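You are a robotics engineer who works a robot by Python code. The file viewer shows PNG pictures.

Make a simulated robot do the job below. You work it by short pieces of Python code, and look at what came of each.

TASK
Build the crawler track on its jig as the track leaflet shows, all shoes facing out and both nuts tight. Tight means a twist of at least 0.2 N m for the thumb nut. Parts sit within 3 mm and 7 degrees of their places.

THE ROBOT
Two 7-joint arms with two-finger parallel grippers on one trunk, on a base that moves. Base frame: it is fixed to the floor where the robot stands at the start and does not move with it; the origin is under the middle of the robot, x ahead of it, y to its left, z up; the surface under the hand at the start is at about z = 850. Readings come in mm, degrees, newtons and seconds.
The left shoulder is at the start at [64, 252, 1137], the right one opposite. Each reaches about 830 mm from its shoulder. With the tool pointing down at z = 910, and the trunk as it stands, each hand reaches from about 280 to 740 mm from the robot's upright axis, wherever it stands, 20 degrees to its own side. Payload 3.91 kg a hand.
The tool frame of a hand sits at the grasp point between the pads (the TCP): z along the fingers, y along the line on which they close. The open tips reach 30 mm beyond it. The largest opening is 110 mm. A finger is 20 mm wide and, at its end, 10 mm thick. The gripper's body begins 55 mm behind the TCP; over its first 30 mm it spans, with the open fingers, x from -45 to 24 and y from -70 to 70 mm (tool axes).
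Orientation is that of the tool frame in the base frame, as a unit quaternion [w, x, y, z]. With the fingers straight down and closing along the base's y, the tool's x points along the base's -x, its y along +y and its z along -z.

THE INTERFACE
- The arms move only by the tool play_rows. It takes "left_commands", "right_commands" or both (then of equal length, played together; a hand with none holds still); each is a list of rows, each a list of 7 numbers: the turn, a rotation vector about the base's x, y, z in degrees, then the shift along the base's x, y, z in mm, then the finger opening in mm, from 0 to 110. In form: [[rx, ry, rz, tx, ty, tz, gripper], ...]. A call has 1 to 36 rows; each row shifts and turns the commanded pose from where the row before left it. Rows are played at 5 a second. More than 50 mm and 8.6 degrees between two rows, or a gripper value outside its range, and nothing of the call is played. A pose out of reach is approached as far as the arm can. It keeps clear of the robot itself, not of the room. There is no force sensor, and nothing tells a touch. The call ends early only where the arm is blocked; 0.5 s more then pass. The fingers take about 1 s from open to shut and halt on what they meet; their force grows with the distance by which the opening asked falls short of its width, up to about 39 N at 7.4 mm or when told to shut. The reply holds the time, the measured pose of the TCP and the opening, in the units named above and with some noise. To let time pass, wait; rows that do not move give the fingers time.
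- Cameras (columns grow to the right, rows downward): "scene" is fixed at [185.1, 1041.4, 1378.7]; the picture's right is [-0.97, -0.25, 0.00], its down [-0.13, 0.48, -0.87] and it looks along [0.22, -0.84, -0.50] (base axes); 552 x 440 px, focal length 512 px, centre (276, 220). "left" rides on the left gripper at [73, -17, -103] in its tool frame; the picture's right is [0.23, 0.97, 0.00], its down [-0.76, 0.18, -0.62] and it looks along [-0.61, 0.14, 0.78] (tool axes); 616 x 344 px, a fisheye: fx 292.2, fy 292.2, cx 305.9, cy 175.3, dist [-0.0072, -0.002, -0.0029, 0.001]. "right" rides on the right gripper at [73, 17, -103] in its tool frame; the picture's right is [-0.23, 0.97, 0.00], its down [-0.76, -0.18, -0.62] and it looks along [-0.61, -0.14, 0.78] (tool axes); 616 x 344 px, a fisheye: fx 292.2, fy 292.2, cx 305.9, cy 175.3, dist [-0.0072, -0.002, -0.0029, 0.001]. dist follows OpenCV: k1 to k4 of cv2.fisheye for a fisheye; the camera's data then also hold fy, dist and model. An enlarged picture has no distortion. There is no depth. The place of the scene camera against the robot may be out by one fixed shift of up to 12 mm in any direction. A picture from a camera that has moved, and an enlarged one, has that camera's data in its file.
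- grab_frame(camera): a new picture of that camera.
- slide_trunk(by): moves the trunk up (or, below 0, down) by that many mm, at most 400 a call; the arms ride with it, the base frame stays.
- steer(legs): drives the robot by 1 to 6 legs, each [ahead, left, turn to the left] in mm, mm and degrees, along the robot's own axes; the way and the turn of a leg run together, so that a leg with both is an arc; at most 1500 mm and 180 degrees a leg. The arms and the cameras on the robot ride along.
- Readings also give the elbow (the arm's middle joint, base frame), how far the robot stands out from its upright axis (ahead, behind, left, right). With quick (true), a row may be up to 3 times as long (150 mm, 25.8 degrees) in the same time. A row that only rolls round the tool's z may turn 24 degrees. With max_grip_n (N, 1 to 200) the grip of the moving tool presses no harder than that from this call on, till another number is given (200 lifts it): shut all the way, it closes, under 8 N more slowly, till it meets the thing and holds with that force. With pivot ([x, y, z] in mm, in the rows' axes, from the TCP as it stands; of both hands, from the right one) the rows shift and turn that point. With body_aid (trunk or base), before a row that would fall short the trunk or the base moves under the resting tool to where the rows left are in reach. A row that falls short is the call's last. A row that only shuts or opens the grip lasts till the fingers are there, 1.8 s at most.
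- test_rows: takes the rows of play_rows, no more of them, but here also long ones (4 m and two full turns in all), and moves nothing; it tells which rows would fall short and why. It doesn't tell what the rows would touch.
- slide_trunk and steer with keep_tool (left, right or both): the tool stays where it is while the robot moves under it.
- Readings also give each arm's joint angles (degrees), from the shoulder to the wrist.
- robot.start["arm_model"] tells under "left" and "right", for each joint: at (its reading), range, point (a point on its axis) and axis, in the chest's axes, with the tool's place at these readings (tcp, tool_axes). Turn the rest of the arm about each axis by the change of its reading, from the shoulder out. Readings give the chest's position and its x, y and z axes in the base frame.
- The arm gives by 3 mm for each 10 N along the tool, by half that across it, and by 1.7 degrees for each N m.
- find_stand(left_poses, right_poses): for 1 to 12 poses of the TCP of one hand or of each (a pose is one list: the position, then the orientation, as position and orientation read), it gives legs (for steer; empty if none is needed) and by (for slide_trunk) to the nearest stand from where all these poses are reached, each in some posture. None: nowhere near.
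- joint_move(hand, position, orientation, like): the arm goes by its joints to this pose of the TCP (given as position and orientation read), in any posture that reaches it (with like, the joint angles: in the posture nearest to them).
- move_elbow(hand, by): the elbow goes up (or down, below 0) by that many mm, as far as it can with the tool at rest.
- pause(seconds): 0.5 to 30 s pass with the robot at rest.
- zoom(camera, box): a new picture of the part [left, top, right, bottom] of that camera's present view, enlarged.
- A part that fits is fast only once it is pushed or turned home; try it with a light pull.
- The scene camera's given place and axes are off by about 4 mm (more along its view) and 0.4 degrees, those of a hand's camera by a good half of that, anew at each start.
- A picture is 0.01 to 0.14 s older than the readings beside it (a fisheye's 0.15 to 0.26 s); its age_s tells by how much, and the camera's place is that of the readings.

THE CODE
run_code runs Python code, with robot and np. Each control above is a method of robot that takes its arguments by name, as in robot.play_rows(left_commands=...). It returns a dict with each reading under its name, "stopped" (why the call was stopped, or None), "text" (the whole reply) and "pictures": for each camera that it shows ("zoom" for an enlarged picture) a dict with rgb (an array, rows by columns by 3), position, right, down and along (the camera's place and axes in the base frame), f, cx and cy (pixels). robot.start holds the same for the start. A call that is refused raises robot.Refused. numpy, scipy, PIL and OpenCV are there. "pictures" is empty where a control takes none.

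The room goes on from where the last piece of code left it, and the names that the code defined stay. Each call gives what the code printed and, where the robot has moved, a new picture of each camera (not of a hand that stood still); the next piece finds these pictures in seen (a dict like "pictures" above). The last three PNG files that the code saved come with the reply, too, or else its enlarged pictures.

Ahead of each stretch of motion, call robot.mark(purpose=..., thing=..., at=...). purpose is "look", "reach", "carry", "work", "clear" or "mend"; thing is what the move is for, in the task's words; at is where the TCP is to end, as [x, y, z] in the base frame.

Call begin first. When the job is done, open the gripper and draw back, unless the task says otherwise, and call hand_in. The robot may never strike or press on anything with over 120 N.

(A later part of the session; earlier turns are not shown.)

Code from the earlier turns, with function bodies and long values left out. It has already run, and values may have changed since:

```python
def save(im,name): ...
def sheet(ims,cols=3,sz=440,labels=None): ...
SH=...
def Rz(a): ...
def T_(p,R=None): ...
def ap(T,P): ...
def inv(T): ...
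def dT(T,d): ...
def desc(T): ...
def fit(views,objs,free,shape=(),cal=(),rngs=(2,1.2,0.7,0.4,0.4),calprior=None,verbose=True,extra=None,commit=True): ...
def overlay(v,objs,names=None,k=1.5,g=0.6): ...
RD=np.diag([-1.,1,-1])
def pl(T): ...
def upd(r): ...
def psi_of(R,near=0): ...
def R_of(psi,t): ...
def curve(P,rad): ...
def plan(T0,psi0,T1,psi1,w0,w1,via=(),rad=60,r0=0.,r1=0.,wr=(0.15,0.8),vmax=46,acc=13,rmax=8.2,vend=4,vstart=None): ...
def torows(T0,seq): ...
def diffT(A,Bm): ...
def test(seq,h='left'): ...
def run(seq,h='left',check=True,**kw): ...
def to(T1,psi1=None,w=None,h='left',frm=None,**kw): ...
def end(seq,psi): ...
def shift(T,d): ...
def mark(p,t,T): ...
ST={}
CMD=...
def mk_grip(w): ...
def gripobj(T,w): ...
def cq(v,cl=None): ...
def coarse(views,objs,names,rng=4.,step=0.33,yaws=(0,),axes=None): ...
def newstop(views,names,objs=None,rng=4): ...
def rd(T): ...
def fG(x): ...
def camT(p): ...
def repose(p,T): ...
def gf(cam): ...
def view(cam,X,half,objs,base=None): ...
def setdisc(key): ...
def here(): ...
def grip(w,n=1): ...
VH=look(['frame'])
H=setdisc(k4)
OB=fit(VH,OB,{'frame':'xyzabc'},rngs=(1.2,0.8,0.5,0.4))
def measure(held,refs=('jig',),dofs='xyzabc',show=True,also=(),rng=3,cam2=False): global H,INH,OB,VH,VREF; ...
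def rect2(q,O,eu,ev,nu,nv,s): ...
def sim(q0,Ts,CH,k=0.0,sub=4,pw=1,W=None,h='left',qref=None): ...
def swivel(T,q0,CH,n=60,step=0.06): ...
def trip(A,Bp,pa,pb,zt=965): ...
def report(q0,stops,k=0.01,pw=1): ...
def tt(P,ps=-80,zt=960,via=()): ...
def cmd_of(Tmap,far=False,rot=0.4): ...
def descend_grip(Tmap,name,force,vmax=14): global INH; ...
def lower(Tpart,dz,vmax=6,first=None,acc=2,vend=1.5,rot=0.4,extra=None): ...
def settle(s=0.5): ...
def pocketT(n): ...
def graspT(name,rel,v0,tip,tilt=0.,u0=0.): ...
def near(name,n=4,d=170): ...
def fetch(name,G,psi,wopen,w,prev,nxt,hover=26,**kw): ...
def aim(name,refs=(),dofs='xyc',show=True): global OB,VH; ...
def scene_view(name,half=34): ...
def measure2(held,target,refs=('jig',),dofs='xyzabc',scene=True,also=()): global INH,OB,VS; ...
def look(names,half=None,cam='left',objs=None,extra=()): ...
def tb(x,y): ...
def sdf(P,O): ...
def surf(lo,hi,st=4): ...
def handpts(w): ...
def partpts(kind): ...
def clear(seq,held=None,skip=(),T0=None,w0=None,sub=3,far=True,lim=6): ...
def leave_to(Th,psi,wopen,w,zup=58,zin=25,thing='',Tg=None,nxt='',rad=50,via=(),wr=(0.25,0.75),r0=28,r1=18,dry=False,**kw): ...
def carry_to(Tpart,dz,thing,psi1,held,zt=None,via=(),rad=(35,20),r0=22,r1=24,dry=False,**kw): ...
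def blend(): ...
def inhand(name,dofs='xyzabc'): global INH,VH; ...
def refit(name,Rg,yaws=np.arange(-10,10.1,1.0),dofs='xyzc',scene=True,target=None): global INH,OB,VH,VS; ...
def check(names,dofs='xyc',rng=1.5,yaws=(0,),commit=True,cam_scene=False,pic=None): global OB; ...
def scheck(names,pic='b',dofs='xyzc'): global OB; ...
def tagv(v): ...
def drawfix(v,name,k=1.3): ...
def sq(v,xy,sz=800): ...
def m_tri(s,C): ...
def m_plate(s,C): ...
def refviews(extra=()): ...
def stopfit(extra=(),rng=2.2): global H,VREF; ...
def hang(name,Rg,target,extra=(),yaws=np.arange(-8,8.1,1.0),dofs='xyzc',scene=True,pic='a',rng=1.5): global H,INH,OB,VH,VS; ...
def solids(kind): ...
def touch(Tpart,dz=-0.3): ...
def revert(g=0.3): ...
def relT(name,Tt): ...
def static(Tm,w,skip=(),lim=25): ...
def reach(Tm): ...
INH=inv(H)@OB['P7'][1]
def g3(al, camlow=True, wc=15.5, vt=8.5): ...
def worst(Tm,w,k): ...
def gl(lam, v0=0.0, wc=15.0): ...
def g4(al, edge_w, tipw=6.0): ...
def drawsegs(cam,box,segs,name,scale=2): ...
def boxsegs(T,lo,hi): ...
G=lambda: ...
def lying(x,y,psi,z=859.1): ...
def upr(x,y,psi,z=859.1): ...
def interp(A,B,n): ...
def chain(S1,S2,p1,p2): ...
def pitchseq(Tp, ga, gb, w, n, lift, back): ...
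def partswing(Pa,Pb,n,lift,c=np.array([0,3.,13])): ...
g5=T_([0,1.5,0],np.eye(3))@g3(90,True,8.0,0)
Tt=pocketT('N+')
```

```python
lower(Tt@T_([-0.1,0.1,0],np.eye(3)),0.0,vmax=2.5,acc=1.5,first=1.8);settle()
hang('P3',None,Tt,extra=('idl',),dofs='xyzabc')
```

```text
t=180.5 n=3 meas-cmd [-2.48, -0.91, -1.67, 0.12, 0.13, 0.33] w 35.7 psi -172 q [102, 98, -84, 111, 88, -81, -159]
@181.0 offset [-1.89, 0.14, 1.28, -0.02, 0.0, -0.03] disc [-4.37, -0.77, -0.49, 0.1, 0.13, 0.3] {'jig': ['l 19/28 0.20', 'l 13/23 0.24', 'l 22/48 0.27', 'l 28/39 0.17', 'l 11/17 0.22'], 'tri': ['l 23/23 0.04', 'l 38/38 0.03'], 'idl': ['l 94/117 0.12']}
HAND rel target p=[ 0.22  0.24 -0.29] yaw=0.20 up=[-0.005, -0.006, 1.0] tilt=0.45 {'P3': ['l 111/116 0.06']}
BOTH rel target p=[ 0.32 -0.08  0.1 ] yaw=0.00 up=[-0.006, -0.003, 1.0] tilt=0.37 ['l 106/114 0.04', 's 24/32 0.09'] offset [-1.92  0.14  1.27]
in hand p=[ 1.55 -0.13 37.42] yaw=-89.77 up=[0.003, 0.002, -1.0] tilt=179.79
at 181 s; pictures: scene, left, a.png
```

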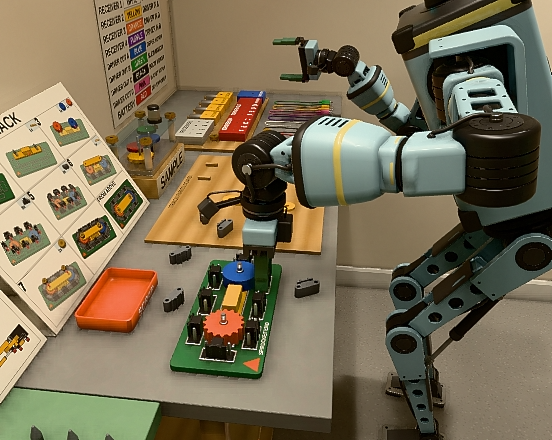

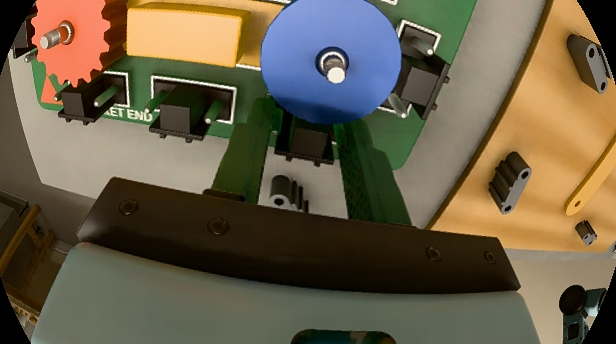

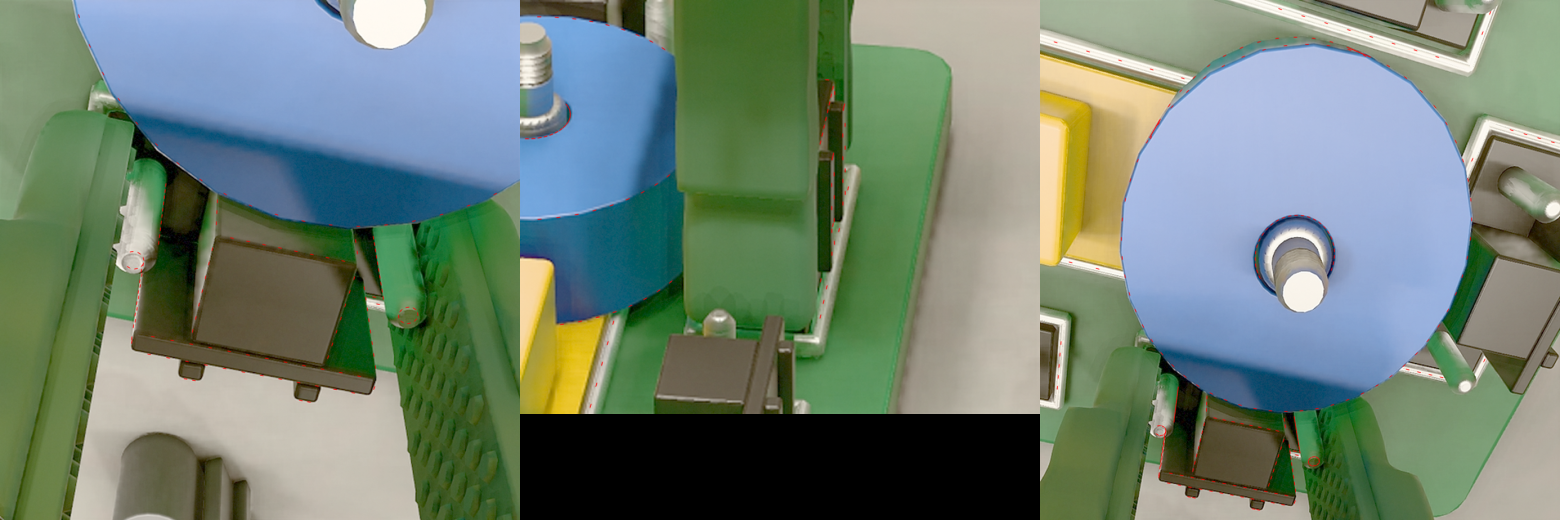

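```python
OB['P3']=('pin',Tt@T_([0.25,0.0,-0.2],Rz(0.1)))
print(solids('bush'));print(solids('spr'));print(solids('frame'));print({k:round(float(v),2) for k,v in SH.items()})
SLOT={'F+':('P4','P6'),'F-':('P6','P1'),'cF-':('P1','P5'),'cN-':('P5','P8'),'N-':('P8','P7'),'N+':('P7','P3'),'cN+':('P3','P2'),'cF+':('P2','P4')}
def slotT(s,verbose=False):
    a,b=SLOT[s];pa=ap(OB[a][1],[-16,0,20]);pb=ap(OB[b][1],[16,0,20]);d=pa-pb;m=(pa+pb)/2
    T=T_([m[0],m[1],OB['jig'][1][2,3]+4.3],Rz(np.degrees(np.arctan2(d[1],d[0]))))
    if verbose: print(s,'span %.2f'%np.linalg.norm(d[:2]),'in jig',desc(inv(OB['jig'][1])@T))
    return T
for s in SLOT: slotT(s,True)
def bg(rel,tip,u0=0.): return T_([u0,3.3,tip+30],Rz(rel)@RD)
for s,u0 in (('F+',-3),('F-',3),('N-',-3),('N+',3)):
    T=slotT(s);print(s,static(T@bg(0,10,u0),18.5,lim=7),static(T@bg(0,10,u0),24,lim=7))
for s in ('cF-','cN-','cN+','cF+'):
    T=shift(slotT(s),[0,0,11.5]);print(s,static(T@bg(0,12),18.5,lim=7),static(T@bg(0,12),26,lim=7))
```

```text
[('c', -16.0, 0, np.float64(6.33239518318605), 0, np.float64(19.62676389418783)), ('c', 16.0, 0, np.float64(6.33239518318605), 0, np.float64(19.62676389418783)), ('b', [-16.0, np.float64(-6.33239518318605), 0], [16.0, np.float64(6.33239518318605), np.float64(19.62676389418783)]), ('b', [np.float64(-14.42103773380808), np.float64(7.577629537490779), 0], [np.float64(14.42103773380808), np.float64(10.381433756859423), np.float64(22.571492855912)]), ('b', [-7.5, 0, 0], [7.5, np.float64(10.381433756859423), np.float64(19.62676389418783)]), ('b', [-8.5, np.float64(10.381433756859423), 0], [-5.5, np.float64(12.865217948316676), np.float64(22.571492855912)]), ('b', [5.5, np.float64(10.381433756859423), 0], [8.5, np.float64(12.865217948316676), np.float64(22.571492855912)])]
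[('c', 0, 0, np.float64(29.510120699864963), 0, np.float64(21.406567865243506))]
[('b', [np.float64(-84.10020311023536), np.float64(-15.95152580893315), 0], [np.float64(84.10020311023536), np.float64(15.95152580893315), np.float64(4.719335705654806)]), ('b', [np.float64(-25.859519081717256), np.float64(-10.937901808883593), np.float64(4.719335705654806)], [np.float64(25.859519081717256), np.float64(10.937901808883593), np.float64(25.85870462659325)]), ('c', -64.0, 0, np.float64(5.93399668481959), np.float64(4.719335705654806), 29), ('c', -64.0, 0, np.float64(3.9544682081749345), 29, np.float64(40.88207087167344)), ('c', 64.0, 0, np.float64(5.93399668481959), np.float64(4.719335705654806), 29), ('c', 64.0, 0, np.float64(3.9544682081749345), 29, np.float64(40.88207087167344))]
{'pitch': 32.0, 'pb_u': 22.0, 'pb_v0': -6.5, 'pb_v1': 10.5, 'pb_h': 4.48, 'pk_u': 8.0, 'pk_v0': -6.5, 'p_h': 27.45, 'ps_u': 14.5, 'ps_v0': 8.0, 'ps_v1': 10.5, 'pg_u': 7.0, 'pg_w': 1.5, 'pg_v': 13.0, 'pin_r': 2.5, 'pin_h': 25.1, 'pin_c': 3.0, 'pin_t': 1.1, 'b_r': 6.33, 'b_h': 19.63, 'b_hr': 3.2, 'bs_u': 14.42, 'bs_v0': 7.58, 'bs_v1': 10.38, 'bg_v': 12.87, 'f_u': 84.1, 'f_v': 15.95, 'f_h': 4.72, 'fk_u': 25.86, 'fk_v': 10.94, 'fk_h': 25.86, 'ax': 64.0, 'ax_r': 5.93, 'ax_h': 29.0, 'st_r': 3.95, 'st_h': 42.88, 't_r': 16.87, 't_h': 5.55, 't_hr': 4.59, 'i_r': 28.69, 'w_h': 21.41, 'w_hr': 6.58, 's_r': 29.51, 'n_r': 12.6, 'n_h': 12.0, 'n_hr': 4.3, 'n_z0': 2.94, 'j_v': 40.66, 'j_e': 104.59, 'j_pu': 22.65, 'j_pv': 9.16, 'j_fu': 84.65, 'j_fv': 16.66, 'j_h': 3.15, 'j_w': 1.0, 'j_U': 130.0, 'j_V': 62.5, 's_r0': 26.41, 's_t': 1.35, 's_b': 2.86, 's_n': 16.0, 'bs_h': 22.57, 'g_x': 9.51, 'g_o': 0.95, 'g_z': 30.0, 'tu0': -113.0, 'tv0': -36.03, 'tu1': -125.99, 'tv1': -58.08, 'tu2': -99.9, 'tv2': -58.09, 't_z': -0.26}
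F+ span 31.35 in jig p=[32.03 38.83  4.3 ] yaw=-0.09 up=[0.0, 0.0, 1.0] tilt=0.00
F- span 32.47 in jig p=[-31.88  38.83   4.3 ] yaw=-0.52 up=[0.0, 0.0, 1.0] tilt=0.00
cF- span 32.00 in jig p=[-91.44  27.6    4.3 ] yaw=44.92 up=[0.0, 0.0, 1.0] tilt=0.00
cN- span 32.88 in jig p=[-91.22 -27.38   4.3 ] yaw=134.72 up=[0.0, 0.0, 1.0] tilt=0.00
N- span 31.10 in jig p=[-32.1 -38.9   4.3] yaw=179.99 up=[0.0, 0.0, 1.0] tilt=0.00
N+ span 32.30 in jig p=[ 31.6  -38.74   4.3 ] yaw=-179.79 up=[0.0, 0.0, 1.0] tilt=0.00
cN+ span 32.49 in jig p=[ 91.19 -27.09   4.3 ] yaw=-134.78 up=[0.0, 0.0, 1.0] tilt=0.00
cF+ span 31.92 in jig p=[91.09 27.62  4.3 ] yaw=-44.46 up=[0.0, 0.0, 1.0] tilt=0.00
F+ {'P6': 4.0, 'idl': 5.5} {'idl': 3.7, 'P6': 6.4}
F- {'P6': 4.3, 'spr': 4.6} {'spr': 2.8, 'P6': 6.6}
N- {'spr': 3.9, 'P7': 4.0} {'spr': 2.2, 'P7': 6.3}
N+ {'P7': 4.2, 'idl': 5.3} {'idl': 3.6, 'P7': 6.7}
cF- {'spr': 1.2} {'spr': 1.2}
cN- {'spr': 1.3} {'spr': 1.3}
cN+ {'idl': 1.8} {'idl': 1.8}
cF+ {'idl': 1.8} {'idl': 1.8}
at 181 s; pictures: none, as the robot has not moved
```

```python
def GB(name,rel,tip,u0=0.): return lambda: OB[name][1]@bg(rel,tip,u0)
G=GB('B5',180,12)
fetch('B5',G,-157.5,43,31,'pin link','bush link',hover=22,zup=40,zin=18,rad=35);settle()
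aim('B5');print(desc(inv(OB['B5'][1])@H))
```

```text
clearance (mm,row of 8): {'hand-P3': (2.8, 1)}
t=181.8 n=1 meas-cmd [-2.58, -0.71, -1.67, 0.12, 0.13, -0.13] w 42.7 psi -172 q [102, 98, -84, 111, 88, -81, -159]
t=183.8 n=8 meas-cmd [-4.01, 1.07, -2.24, 0.09, 0.13, -0.22] w 31.7 psi -158 q [98, 85, -77, 129, 86, -87, -114]
@184.3 offset [-1.62, -1.34, 0.39, 0.0, 0.0, 0.0] {'B5': ['l 151/173 0.11']}
disc [-5.62, -0.46, -1.85, 0.11, 0.02, 0.26]
B5 p=[380.87 233.37 859.14] yaw=22.39 up=[0.0, 0.0, 1.0] tilt=0.00 | l 157/173 0.09
moved by [-0.   -0.01  0.    0.    0.   -0.09]
p=[-2.25  3.95 62.45] yaw=0.35 up=[0.0, 0.002, -1.0] tilt=179.88
at 184 s; pictures: scene, left, a.png
```

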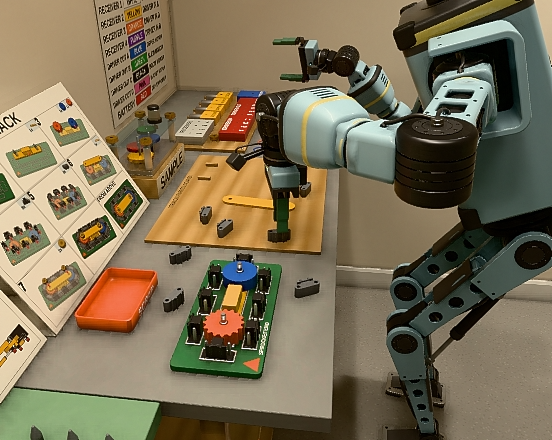

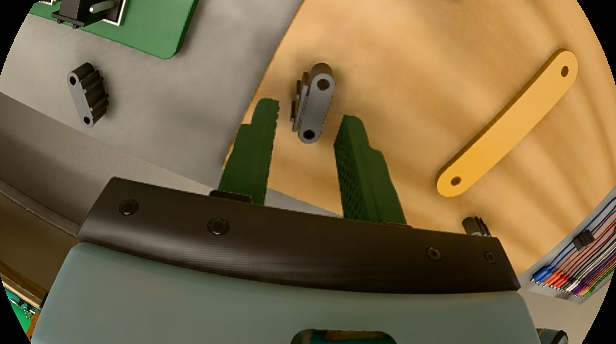

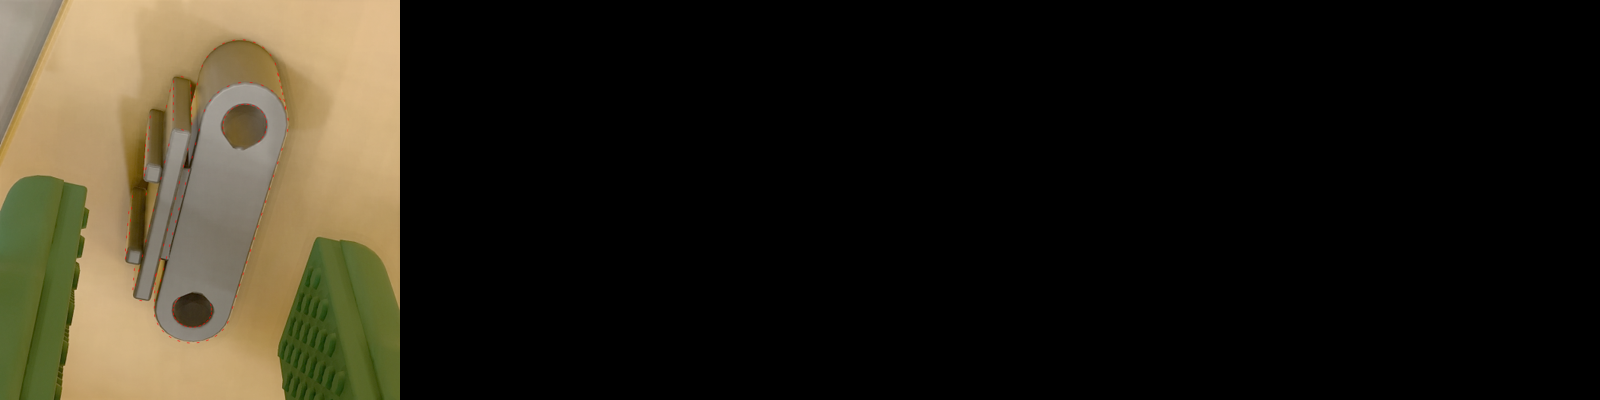

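```python
revert(0.25)
descend_grip(G(),'B5',22)
print(ST['w']);o=inhand('B5');Rg=INH[:3,:3].copy()
save(sheet([overlay(v,o) for v in VH]+[overlay(scene_view('B5'),OB)],2,500),'a')
Tt=slotT('cN-');carry_to(Tt@T_([0,0.5,0],np.eye(3)),27.5,'bush link',-127.6,'B5',zt=965,r1=50,dry=True)
```

```text
t=186.4 n=5 meas-cmd [-2.3, -1.04, -1.75, 0.14, 0.14, -0.02] w 19.1 psi -158 q [96, 84, -78, 128, 83, -85, -114]
19.1
in hand p=[-0.57  2.91 42.01] yaw=0.12 up=[-0.003, 0.005, -1.0] tilt=179.70 | change [-0.57 -0.39  0.01  0.26  0.15  0.12] {'B5': ['l 131/140 0.08']}
clearance (mm,row of 11): {'part-P8': (5.1, 11), 'part-P5': (5.1, 11)}
at 186 s; pictures: scene, left, a.png
```

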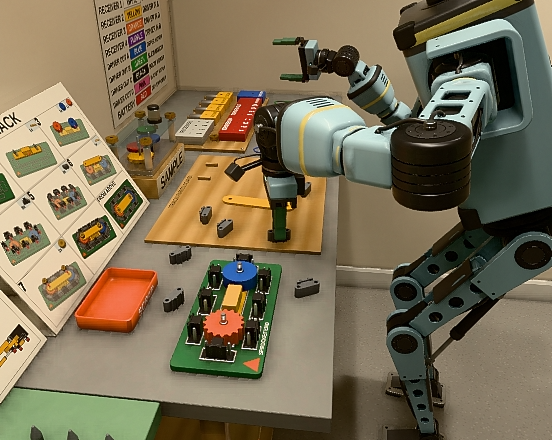

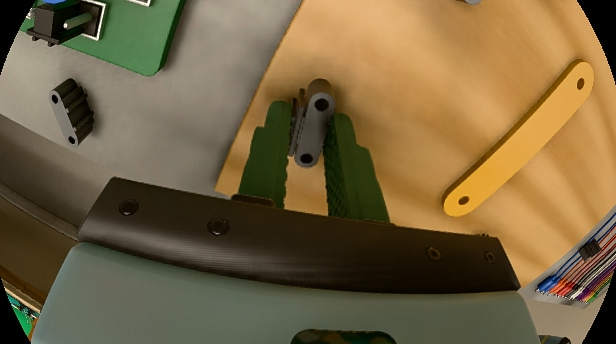

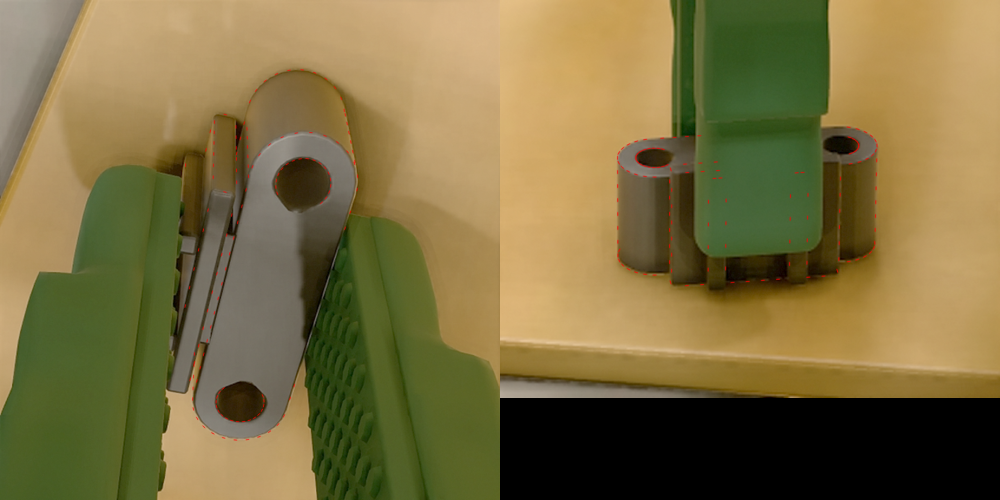

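```python
carry_to(Tt@T_([0,0.5,0],np.eye(3)),27.5,'bush link',-127.6,'B5',zt=962,r1=50);settle()
hang('B5',None,Tt,extra=('P5','P8'),dofs='xyzabc')
scheck(['P5','P8'])
```

```text
clearance (mm,row of 11): {'part-P8': (5.1, 11), 'part-P5': (5.1, 11)}
t=189.3 n=12 meas-cmd [-3.34, -0.08, -1.85, -0.08, 0.07, 0.09] w 19.1 psi -128 q [98, 97, -76, 80, 93, -85, -144]
@189.8 offset [-0.84, 0.55, 1.76, 0.0, -0.06, -0.06] disc [-3.88, 0.67, -0.49, -0.08, 0.01, 0.03] {'jig': ['l 6/9 0.24', 'l 35/63 0.24', 'l 23/34 0.23', 'l 45/66 0.17', 'l 0/6 0.27'], 'tri': ['l 41/41 0.03', 'l 41/41 0.02', 'l 41/41 0.01'], 'P5': ['l 167/189 0.12'], 'P8': ['l 16/16 0.12']}
HAND rel target p=[ 0.16  1.44 27.16] yaw=0.23 up=[0.007, -0.001, 1.0] tilt=0.42 {'B5': ['l 135/147 0.08']}
BOTH rel target p=[-0.    1.32 26.85] yaw=0.48 up=[0.002, 0.002, 1.0] tilt=0.16 ['l 137/147 0.09', 's 61/69 0.08'] offset [-0.85  0.5   1.73]
in hand p=[-0.83  3.03 42.45] yaw=-0.35 up=[-0.002, 0.003, -1.0] tilt=179.80
P5 scene: in jig p=[-102.72    0.32   -0.25] yaw=90.06 up=[0.0, 0.0, 1.0] tilt=0.00 | change [ 0.03 -0.06  0.    0.    0.    0.09] ['s 155/200 0.09']
P8 scene: in jig p=[-63.53 -39.15  -0.2 ] yaw=179.89 up=[0.0, 0.0, 1.0] tilt=0.00 | change [-0.15 -0.14  0.    0.    0.   -0.41] ['s 85/99 0.09']
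at 190 s; pictures: scene, left, a.png, b.png
```

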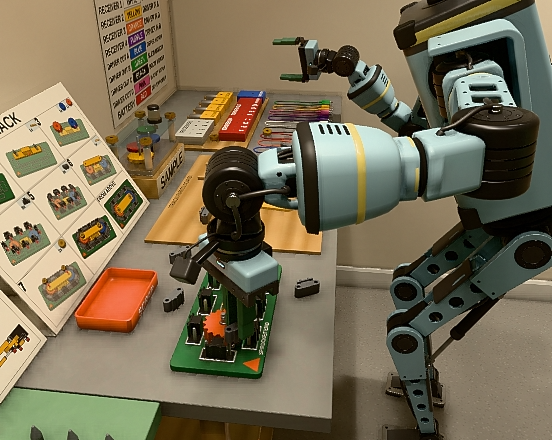

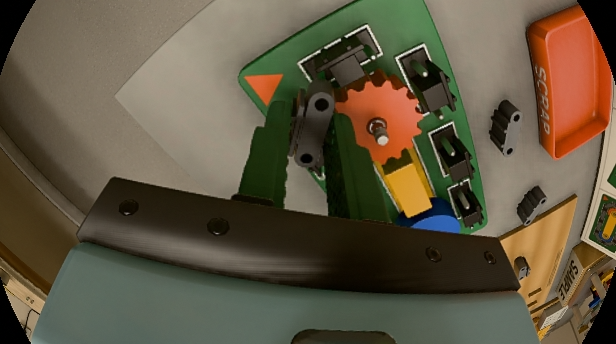

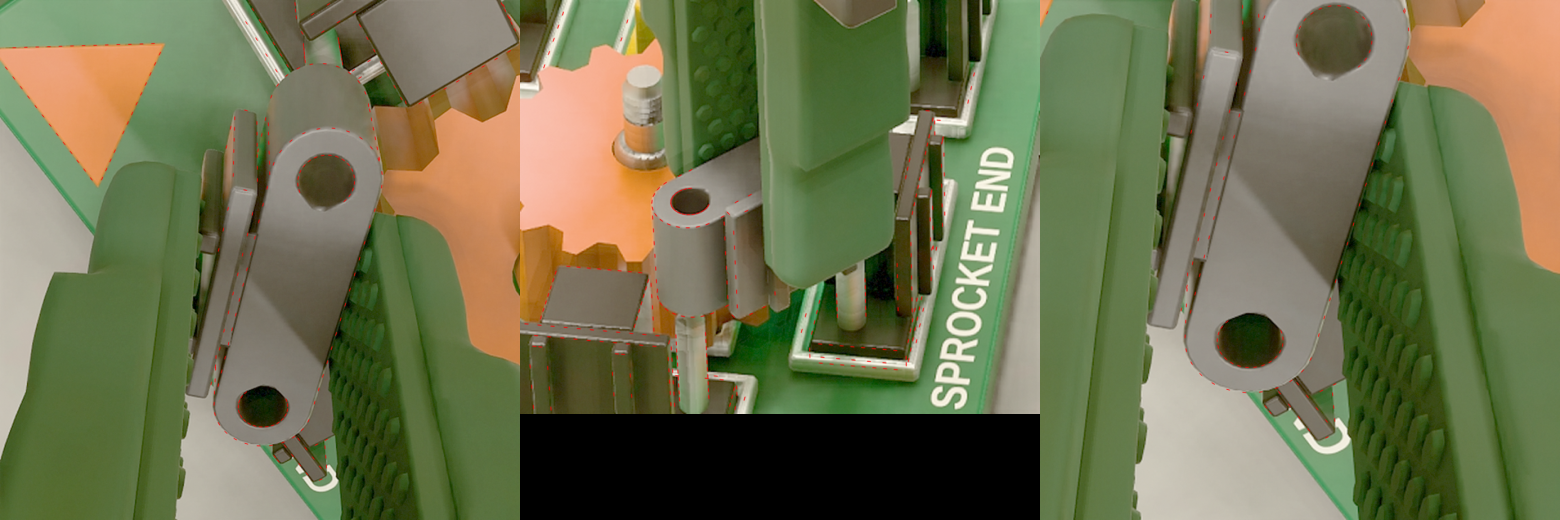

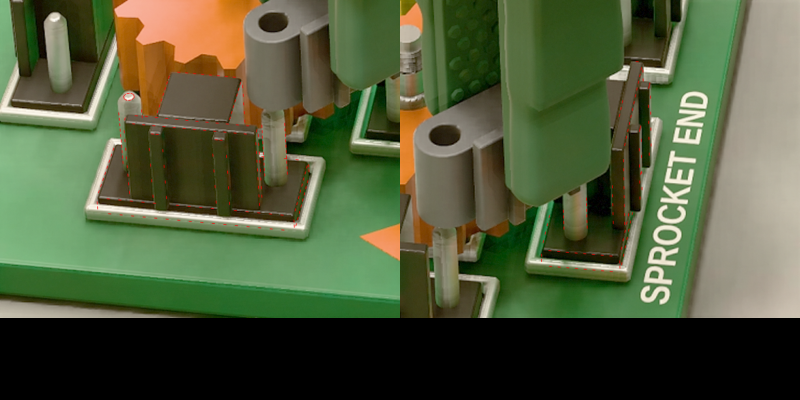

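```python
lower(Tt@T_([0,0.25,0],np.eye(3)),19.5,vmax=3,acc=1.5,first=2.2);settle()
hang('B5',None,Tt,extra=('P5','P8'),dofs='xyzabc')
```

```text
t=190.8 n=3 meas-cmd [-3.74, 0.47, -1.91, -0.05, -0.02, 0.05] w 19.1 psi -128 q [97, 96, -77, 80, 94, -84, -145]
@191.3 offset [-0.46, 0.16, 1.54, -0.0, 0.03, -0.07] disc [-4.29, 0.64, -0.57, -0.05, 0.01, -0.02] {'jig': ['l 3/7 0.28', 'l 31/59 0.18', 'l 14/30 0.29', 'l 37/66 0.17', 'l 3/5 0.14'], 'tri': ['l 39/39 0.03', 'l 39/39 0.04', 'l 39/39 0.02'], 'P5': ['l 92/176 0.24'], 'P8': ['l 21/22 0.10']}
HAND rel target p=[ 0.09  0.6  20.01] yaw=-0.05 up=[-0.001, 0.001, 1.0] tilt=0.10 {'B5': ['l 138/148 0.06']}
BOTH rel target p=[-0.71  0.51 18.67] yaw=0.06 up=[0.007, 0.001, 1.0] tilt=0.43 ['l 131/148 0.09', 's 55/66 0.07'] offset [-0.58  0.12  1.33]
in hand p=[-1.18  3.12 43.03] yaw=-0.40 up=[0.005, 0.003, -1.0] tilt=179.63
at 191 s; pictures: scene, left, a.png
```

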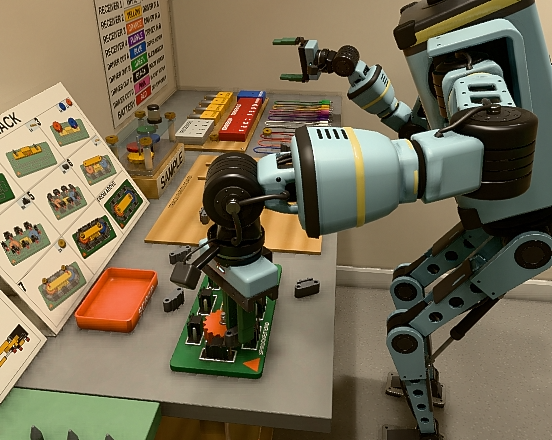

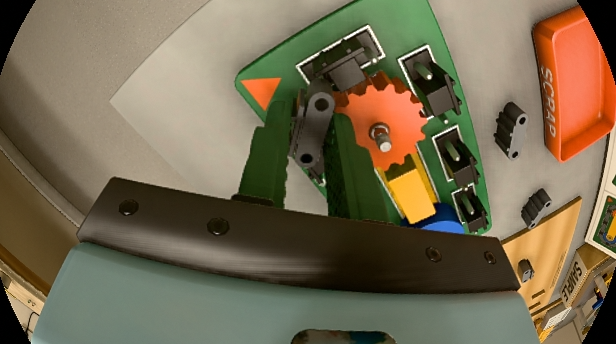

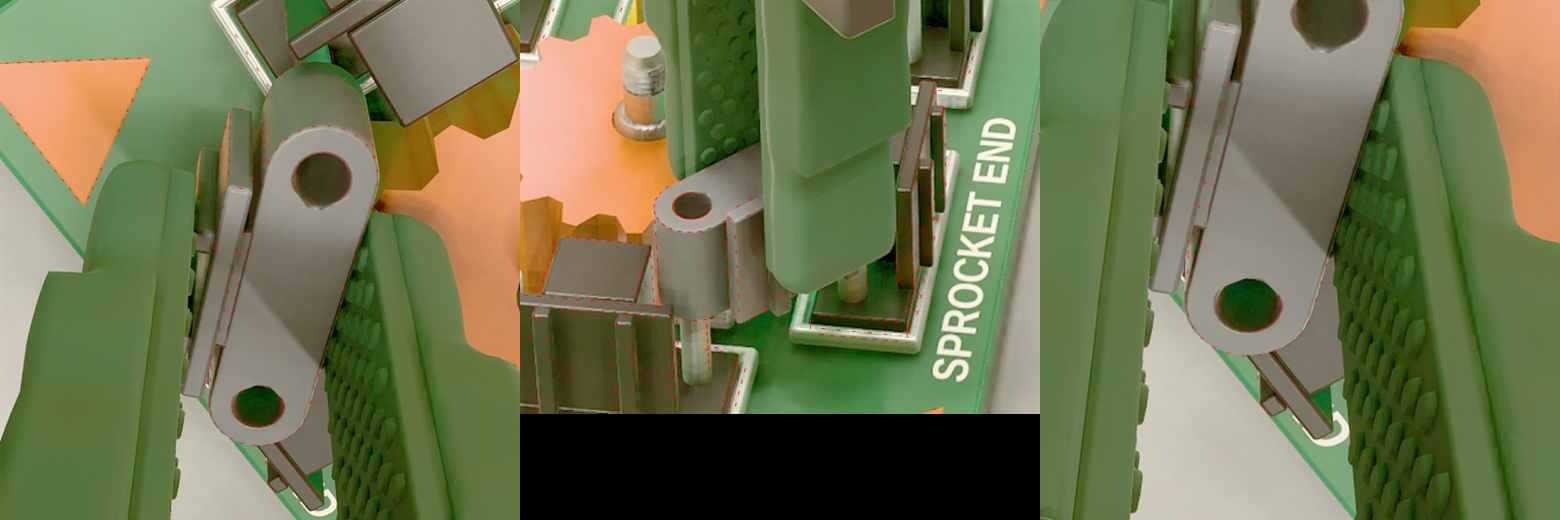

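```python
def pcheck(names,pic='b',hand=True):
    vv=[];out={}
    key=VREF[0]['stop']
    for k in names:
        vs=[scene_view(k)]
        if hand:
            vh=look([k])
            for v in vh: v['stop']=key
            vs+=vh
        o=fit(vs,OB,{k:'xyzabc'},rngs=(1.5,1,0.7,0.5,0.35),verbose=False);vv+=[overlay(v,o,[k]) for v in vs];out[k]=o[k]
        print(k,'rel old',desc(inv(OB[k][1])@o[k][1]),fit.info.get(k))
    if pic: save(sheet(vv,min(4,len(vv)),400),pic)
    return out
o=pcheck(['P5','P8'])
```

```text
P5 rel old p=[-0.39 -0.24 -0.46] yaw=0.42 up=[0.002, -0.013, 1.0] tilt=0.77 ['s 165/195 0.09', 'l 154/175 0.08']
P8 rel old p=[-0.57 -0.03 -0.18] yaw=-0.17 up=[0.008, 0.006, 1.0] tilt=0.58 ['s 63/80 0.10', 'l 20/21 0.03']
at 191 s; pictures: b.png
```

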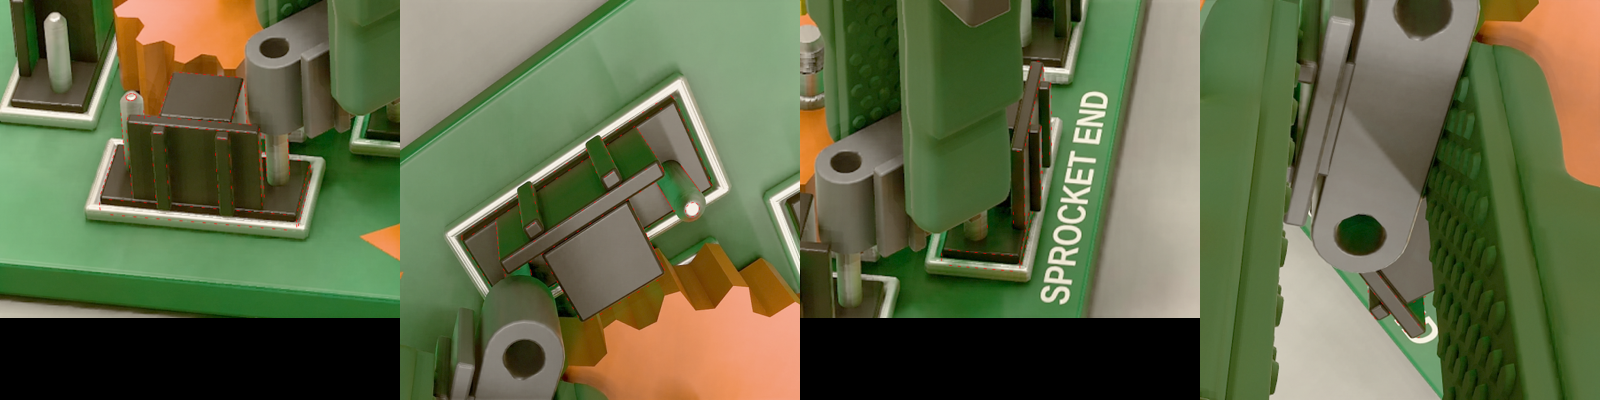

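```python
Tc=CMD['left'];seq=[(shift(Tc,[0,0,-d]),0.) for d in (2.4,5,7.3)]
run(seq);settle()
hang('B5',None,Tt,extra=('P5','P8'),dofs='xyzabc');print('tip z over jig',ap(H,[0,0,30])[2]-863.45)
o=pcheck(['P5','P8'])
```

```text
t=192.1 n=3 meas-cmd [-2.64, 0.17, -3.11, 0.01, 0.13, 0.05] w 19.1 psi -128 q [96, 96, -78, 80, 94, -82, -145]
@192.6 offset [-1.66, 0.51, 2.3, -0.02, 0.03, -0.08] disc [-4.3, 0.68, -0.71, -0.07, 0.01, -0.02] {'jig': ['l 29/56 0.21', 'l 15/27 0.23', 'l 35/61 0.16', 'l 3/5 0.17'], 'tri': ['l 40/40 0.04', 'l 40/40 0.03'], 'P5': ['l 112/170 0.18'], 'P8': ['l 31/35 0.05']}
HAND rel target p=[ 0.35  0.69 12.82] yaw=0.02 up=[-0.006, -0.002, 1.0] tilt=0.38 {'B5': ['l 124/133 0.07']}
BOTH rel target p=[-0.4  0.6 11.8] yaw=-0.04 up=[0.007, -0.002, 1.0] tilt=0.41 ['l 125/134 0.09', 's 34/64 0.21'] offset [-1.73  0.48  2.17]
in hand p=[-0.94  3.05 42.53] yaw=-0.31 up=[0.005, 0.006, -1.0] tilt=179.57
tip z over jig 28.62167880782806
P5 rel old p=[-0.44 -0.29 -0.34] yaw=0.38 up=[-0.002, -0.01, 1.0] tilt=0.57 ['s 145/179 0.08', 'l 146/171 0.09']
P8 rel old p=[-0.35  0.09 -0.24] yaw=-0.22 up=[-0.003, -0.0, 1.0] tilt=0.19 ['s 52/61 0.11', 'l 31/33 0.04']
at 193 s; pictures: scene, left, a.png, b.png
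```

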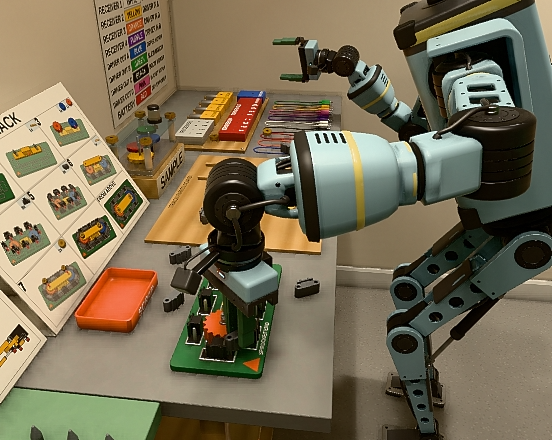

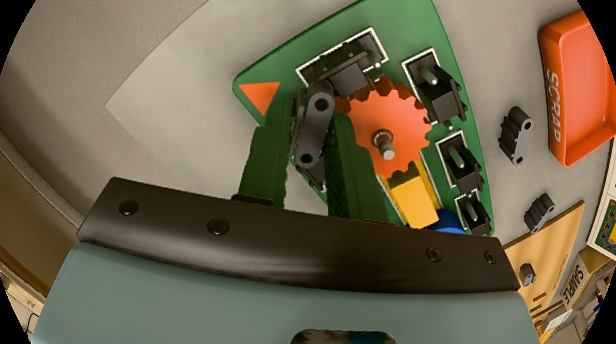

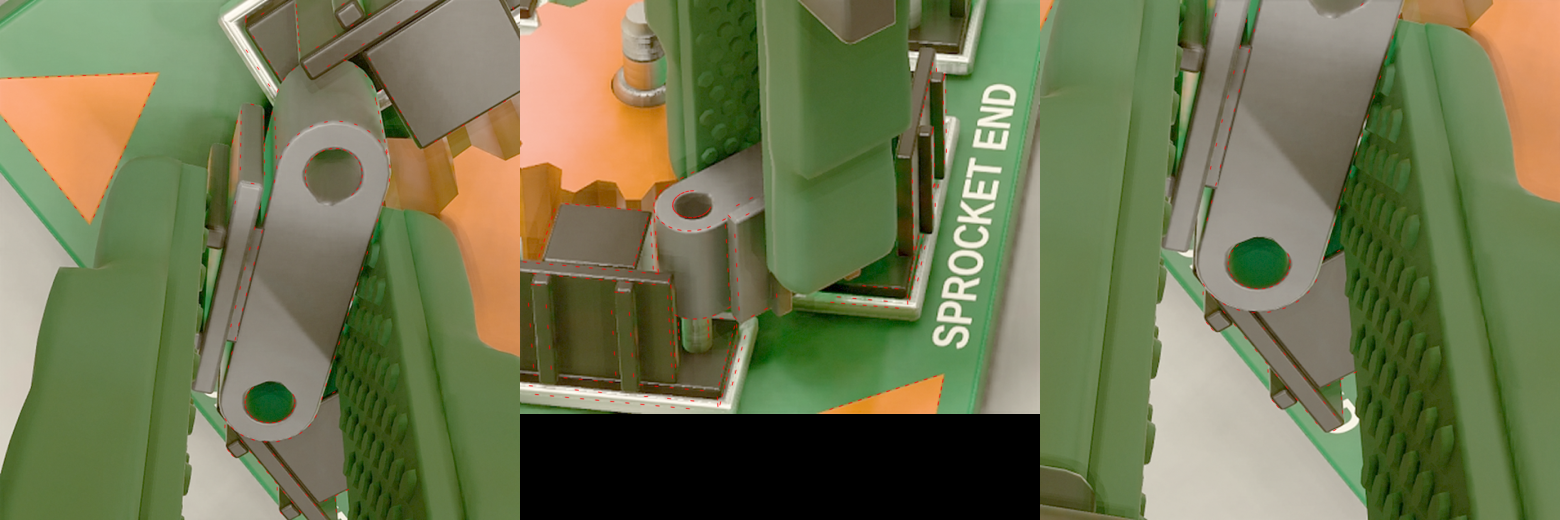

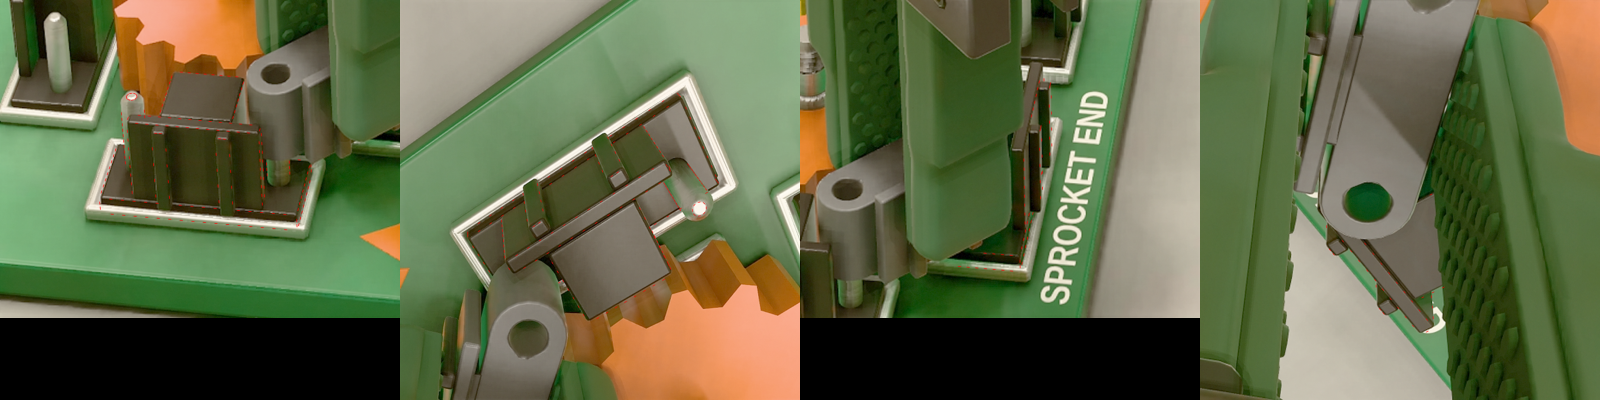

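```python
mark('clear','bush link',CMD['left']);grip(26);settle()
OB['B5']=('bush',Tt)
stopfit(('P5',));o=pcheck(['B5','P5','P8'])
```

```text
@193.1 offset [-1.69, 0.56, 2.3, -0.02, 0.03, -0.07] disc [-4.33, 0.73, -0.61, -0.06, 0.01, -0.02] {'jig': ['l 26/54 0.26', 'l 11/25 0.26', 'l 34/61 0.19'], 'tri': ['l 40/40 0.05', 'l 40/40 0.03'], 'P5': ['l 105/176 0.18']}
B5 rel old p=[ 0.15 -0.49  0.24] yaw=2.40 up=[-0.005, 0.013, 1.0] tilt=0.79 ['s 33/73 0.15', 'l 57/141 0.14']
P5 rel old p=[-0.35 -0.29 -0.28] yaw=0.51 up=[-0.004, -0.008, 1.0] tilt=0.51 ['s 123/173 0.12', 'l 148/177 0.09']
P8 rel old p=[-0.61 -0.07 -0.18] yaw=-0.00 up=[0.011, 0.007, 1.0] tilt=0.73 ['s 45/56 0.12', 'l 38/57 0.06']
at 193 s; pictures: scene, b.png
```

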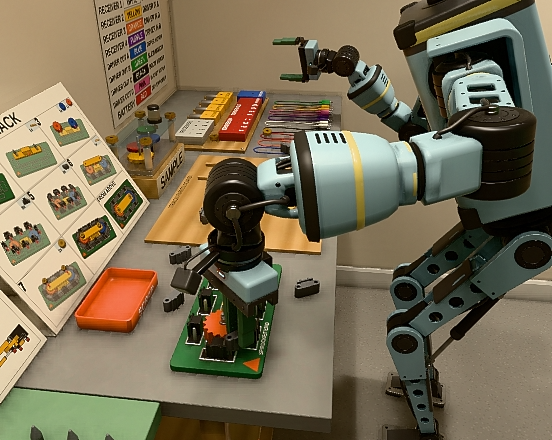

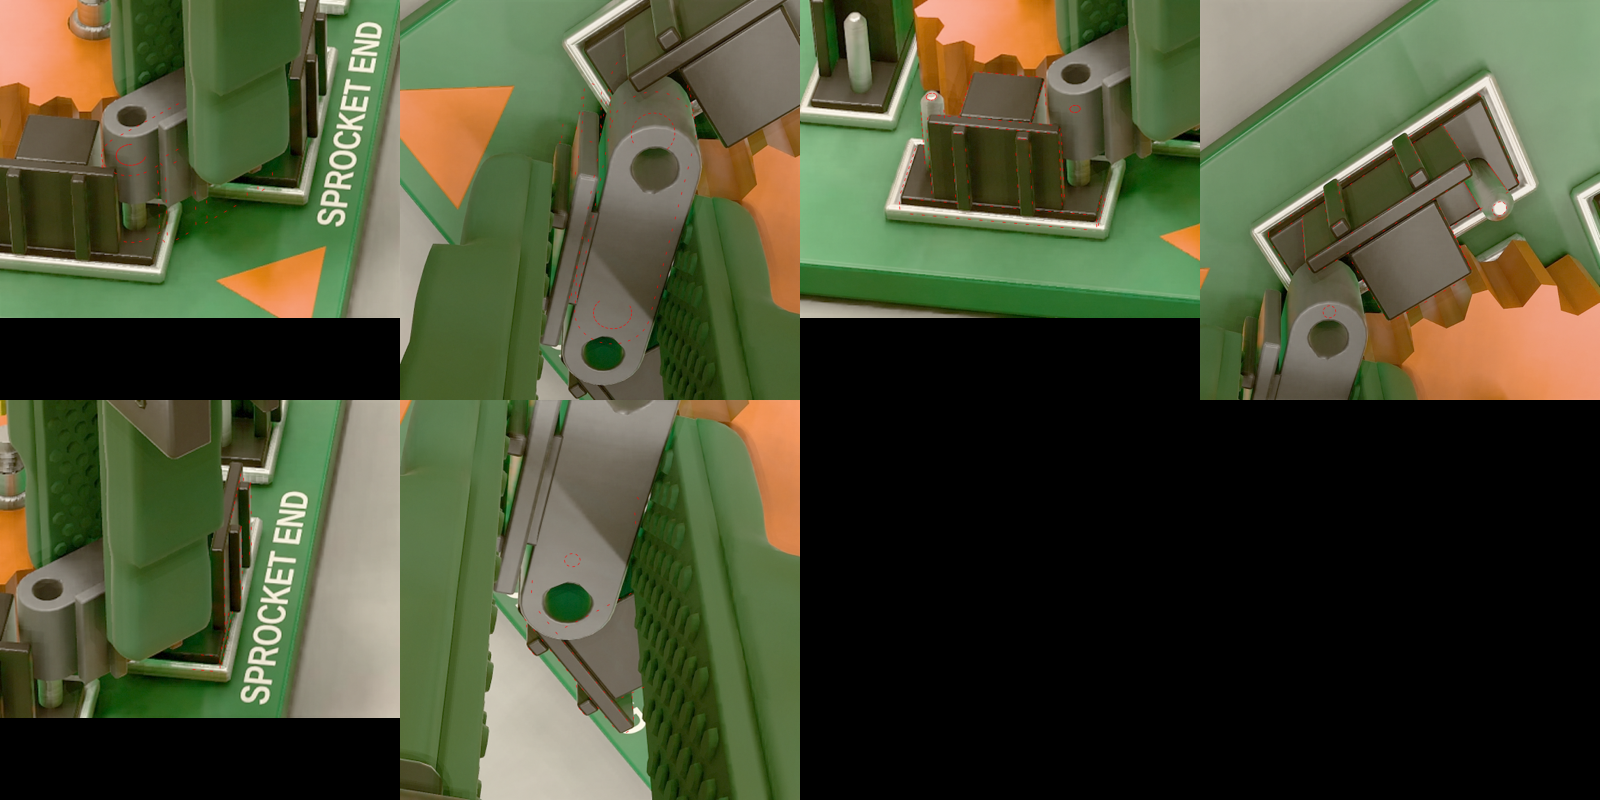

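```python
run(grip(26),check=False);settle()
stopfit(('P5',));o=pcheck(['B5','P5','P8'])
```

```text
t=193.7 n=1 meas-cmd [-2.74, 0.27, -2.91, -0.05, -0.02, 0.05] w 26.0 psi -128 q [96, 96, -78, 80, 94, -82, -145]
@194.2 offset [-1.62, 0.54, 2.23, -0.03, 0.04, -0.06] disc [-4.36, 0.71, -0.68, -0.07, 0.02, -0.01] {'jig': ['l 31/57 0.23', 'l 13/25 0.25', 'l 35/62 0.16', 'l 1/4 0.36'], 'tri': ['l 31/32 0.04', 'l 31/32 0.03'], 'P5': ['l 110/176 0.16']}
B5 rel old p=[-0.72  0.56  0.19] yaw=0.09 up=[0.007, -0.007, 1.0] tilt=0.58 ['s 66/71 0.07', 'l 145/158 0.13']
P5 rel old p=[-0.36 -0.32 -0.29] yaw=0.49 up=[-0.003, -0.007, 1.0] tilt=0.43 ['s 130/173 0.11', 'l 154/177 0.09']
P8 rel old p=[-0.57 -0.03 -0.27] yaw=-0.12 up=[0.0, 0.005, 1.0] tilt=0.28 ['s 27/34 0.13', 'l 77/84 0.05']
at 194 s; pictures: scene, left, b.png
```

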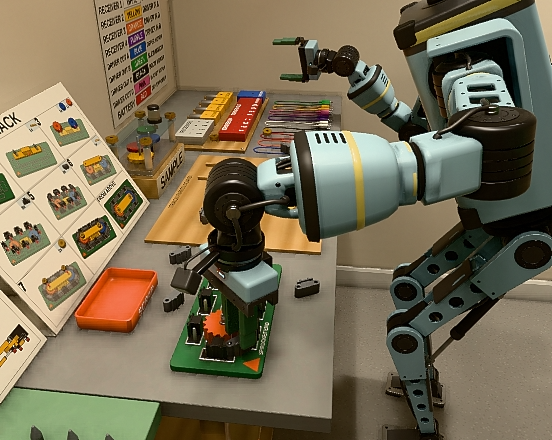

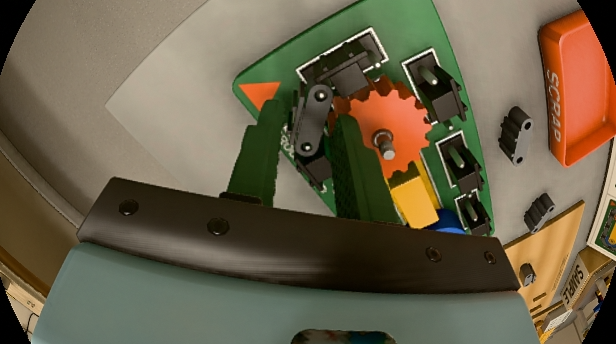

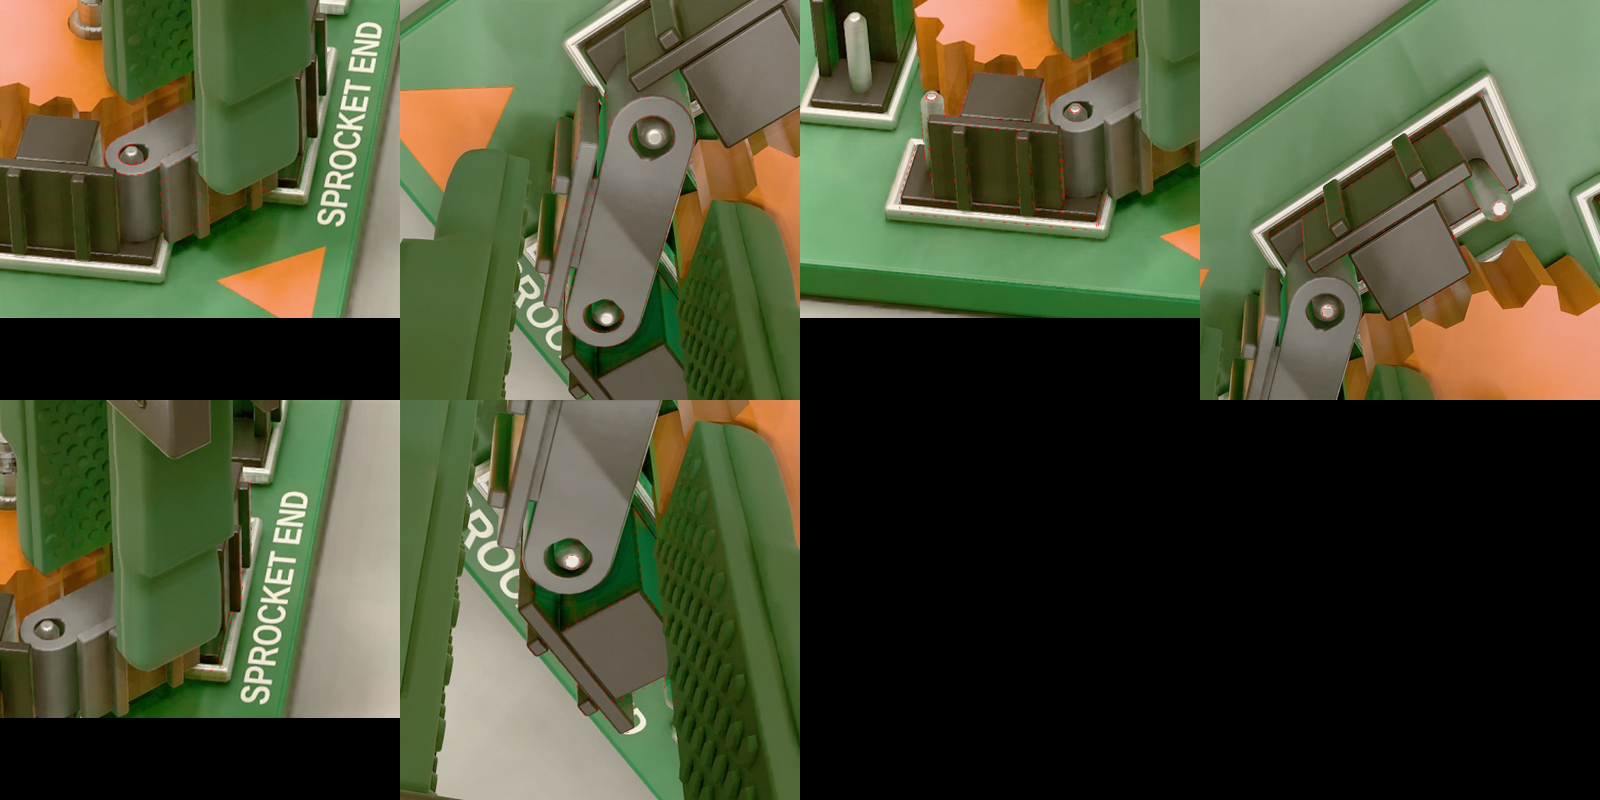

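```python
def flat(T,z,h=15):
    p=ap(T,[0,0,h]);return T_([p[0],p[1],z],Rz(np.degrees(np.arctan2(T[1,0],T[0,0]))))
def commit(o,g=1.0):
    zj=OB['jig'][1][2,3]
    for k,(kind,T) in o.items():
        Tn=flat(T,zj+(4.3 if kind=='bush' else -0.2));Ta=flat(OB[k][1],Tn[2,3]);OB[k]=(kind,dT(Ta,g*diffT(Tn,Ta)))
commit(o,0.8)
o=pcheck(['P1','P6','P4'],pic=None);commit(o,0.5)
import dis
G=GB('B2',180,10,3)
fetch('B2',G,-122.7,26,31,'bush link','bush link',hover=22,zup=42,zin=30,rad=35,dry=True)
```

```text
P1 rel old p=[ 0.4  -0.27 -0.27] yaw=-0.41 up=[0.003, 0.025, 1.0] tilt=1.42 ['s 114/181 0.18', 'l 146/190 0.12']
P6 rel old p=[0.39 0.09 0.08] yaw=-0.21 up=[0.004, 0.003, 1.0] tilt=0.30 ['s 119/185 0.18', 'l 166/186 0.07']
P4 rel old p=[1.09 0.05 1.25] yaw=0.94 up=[-0.025, 0.152, 0.988] tilt=8.83 ['s 7/8 0.08']
clearance (mm,row of 11): {}
at 194 s; pictures: scene, 1306_zoom.png, 1308_zoom.png, 1310_zoom.png
```

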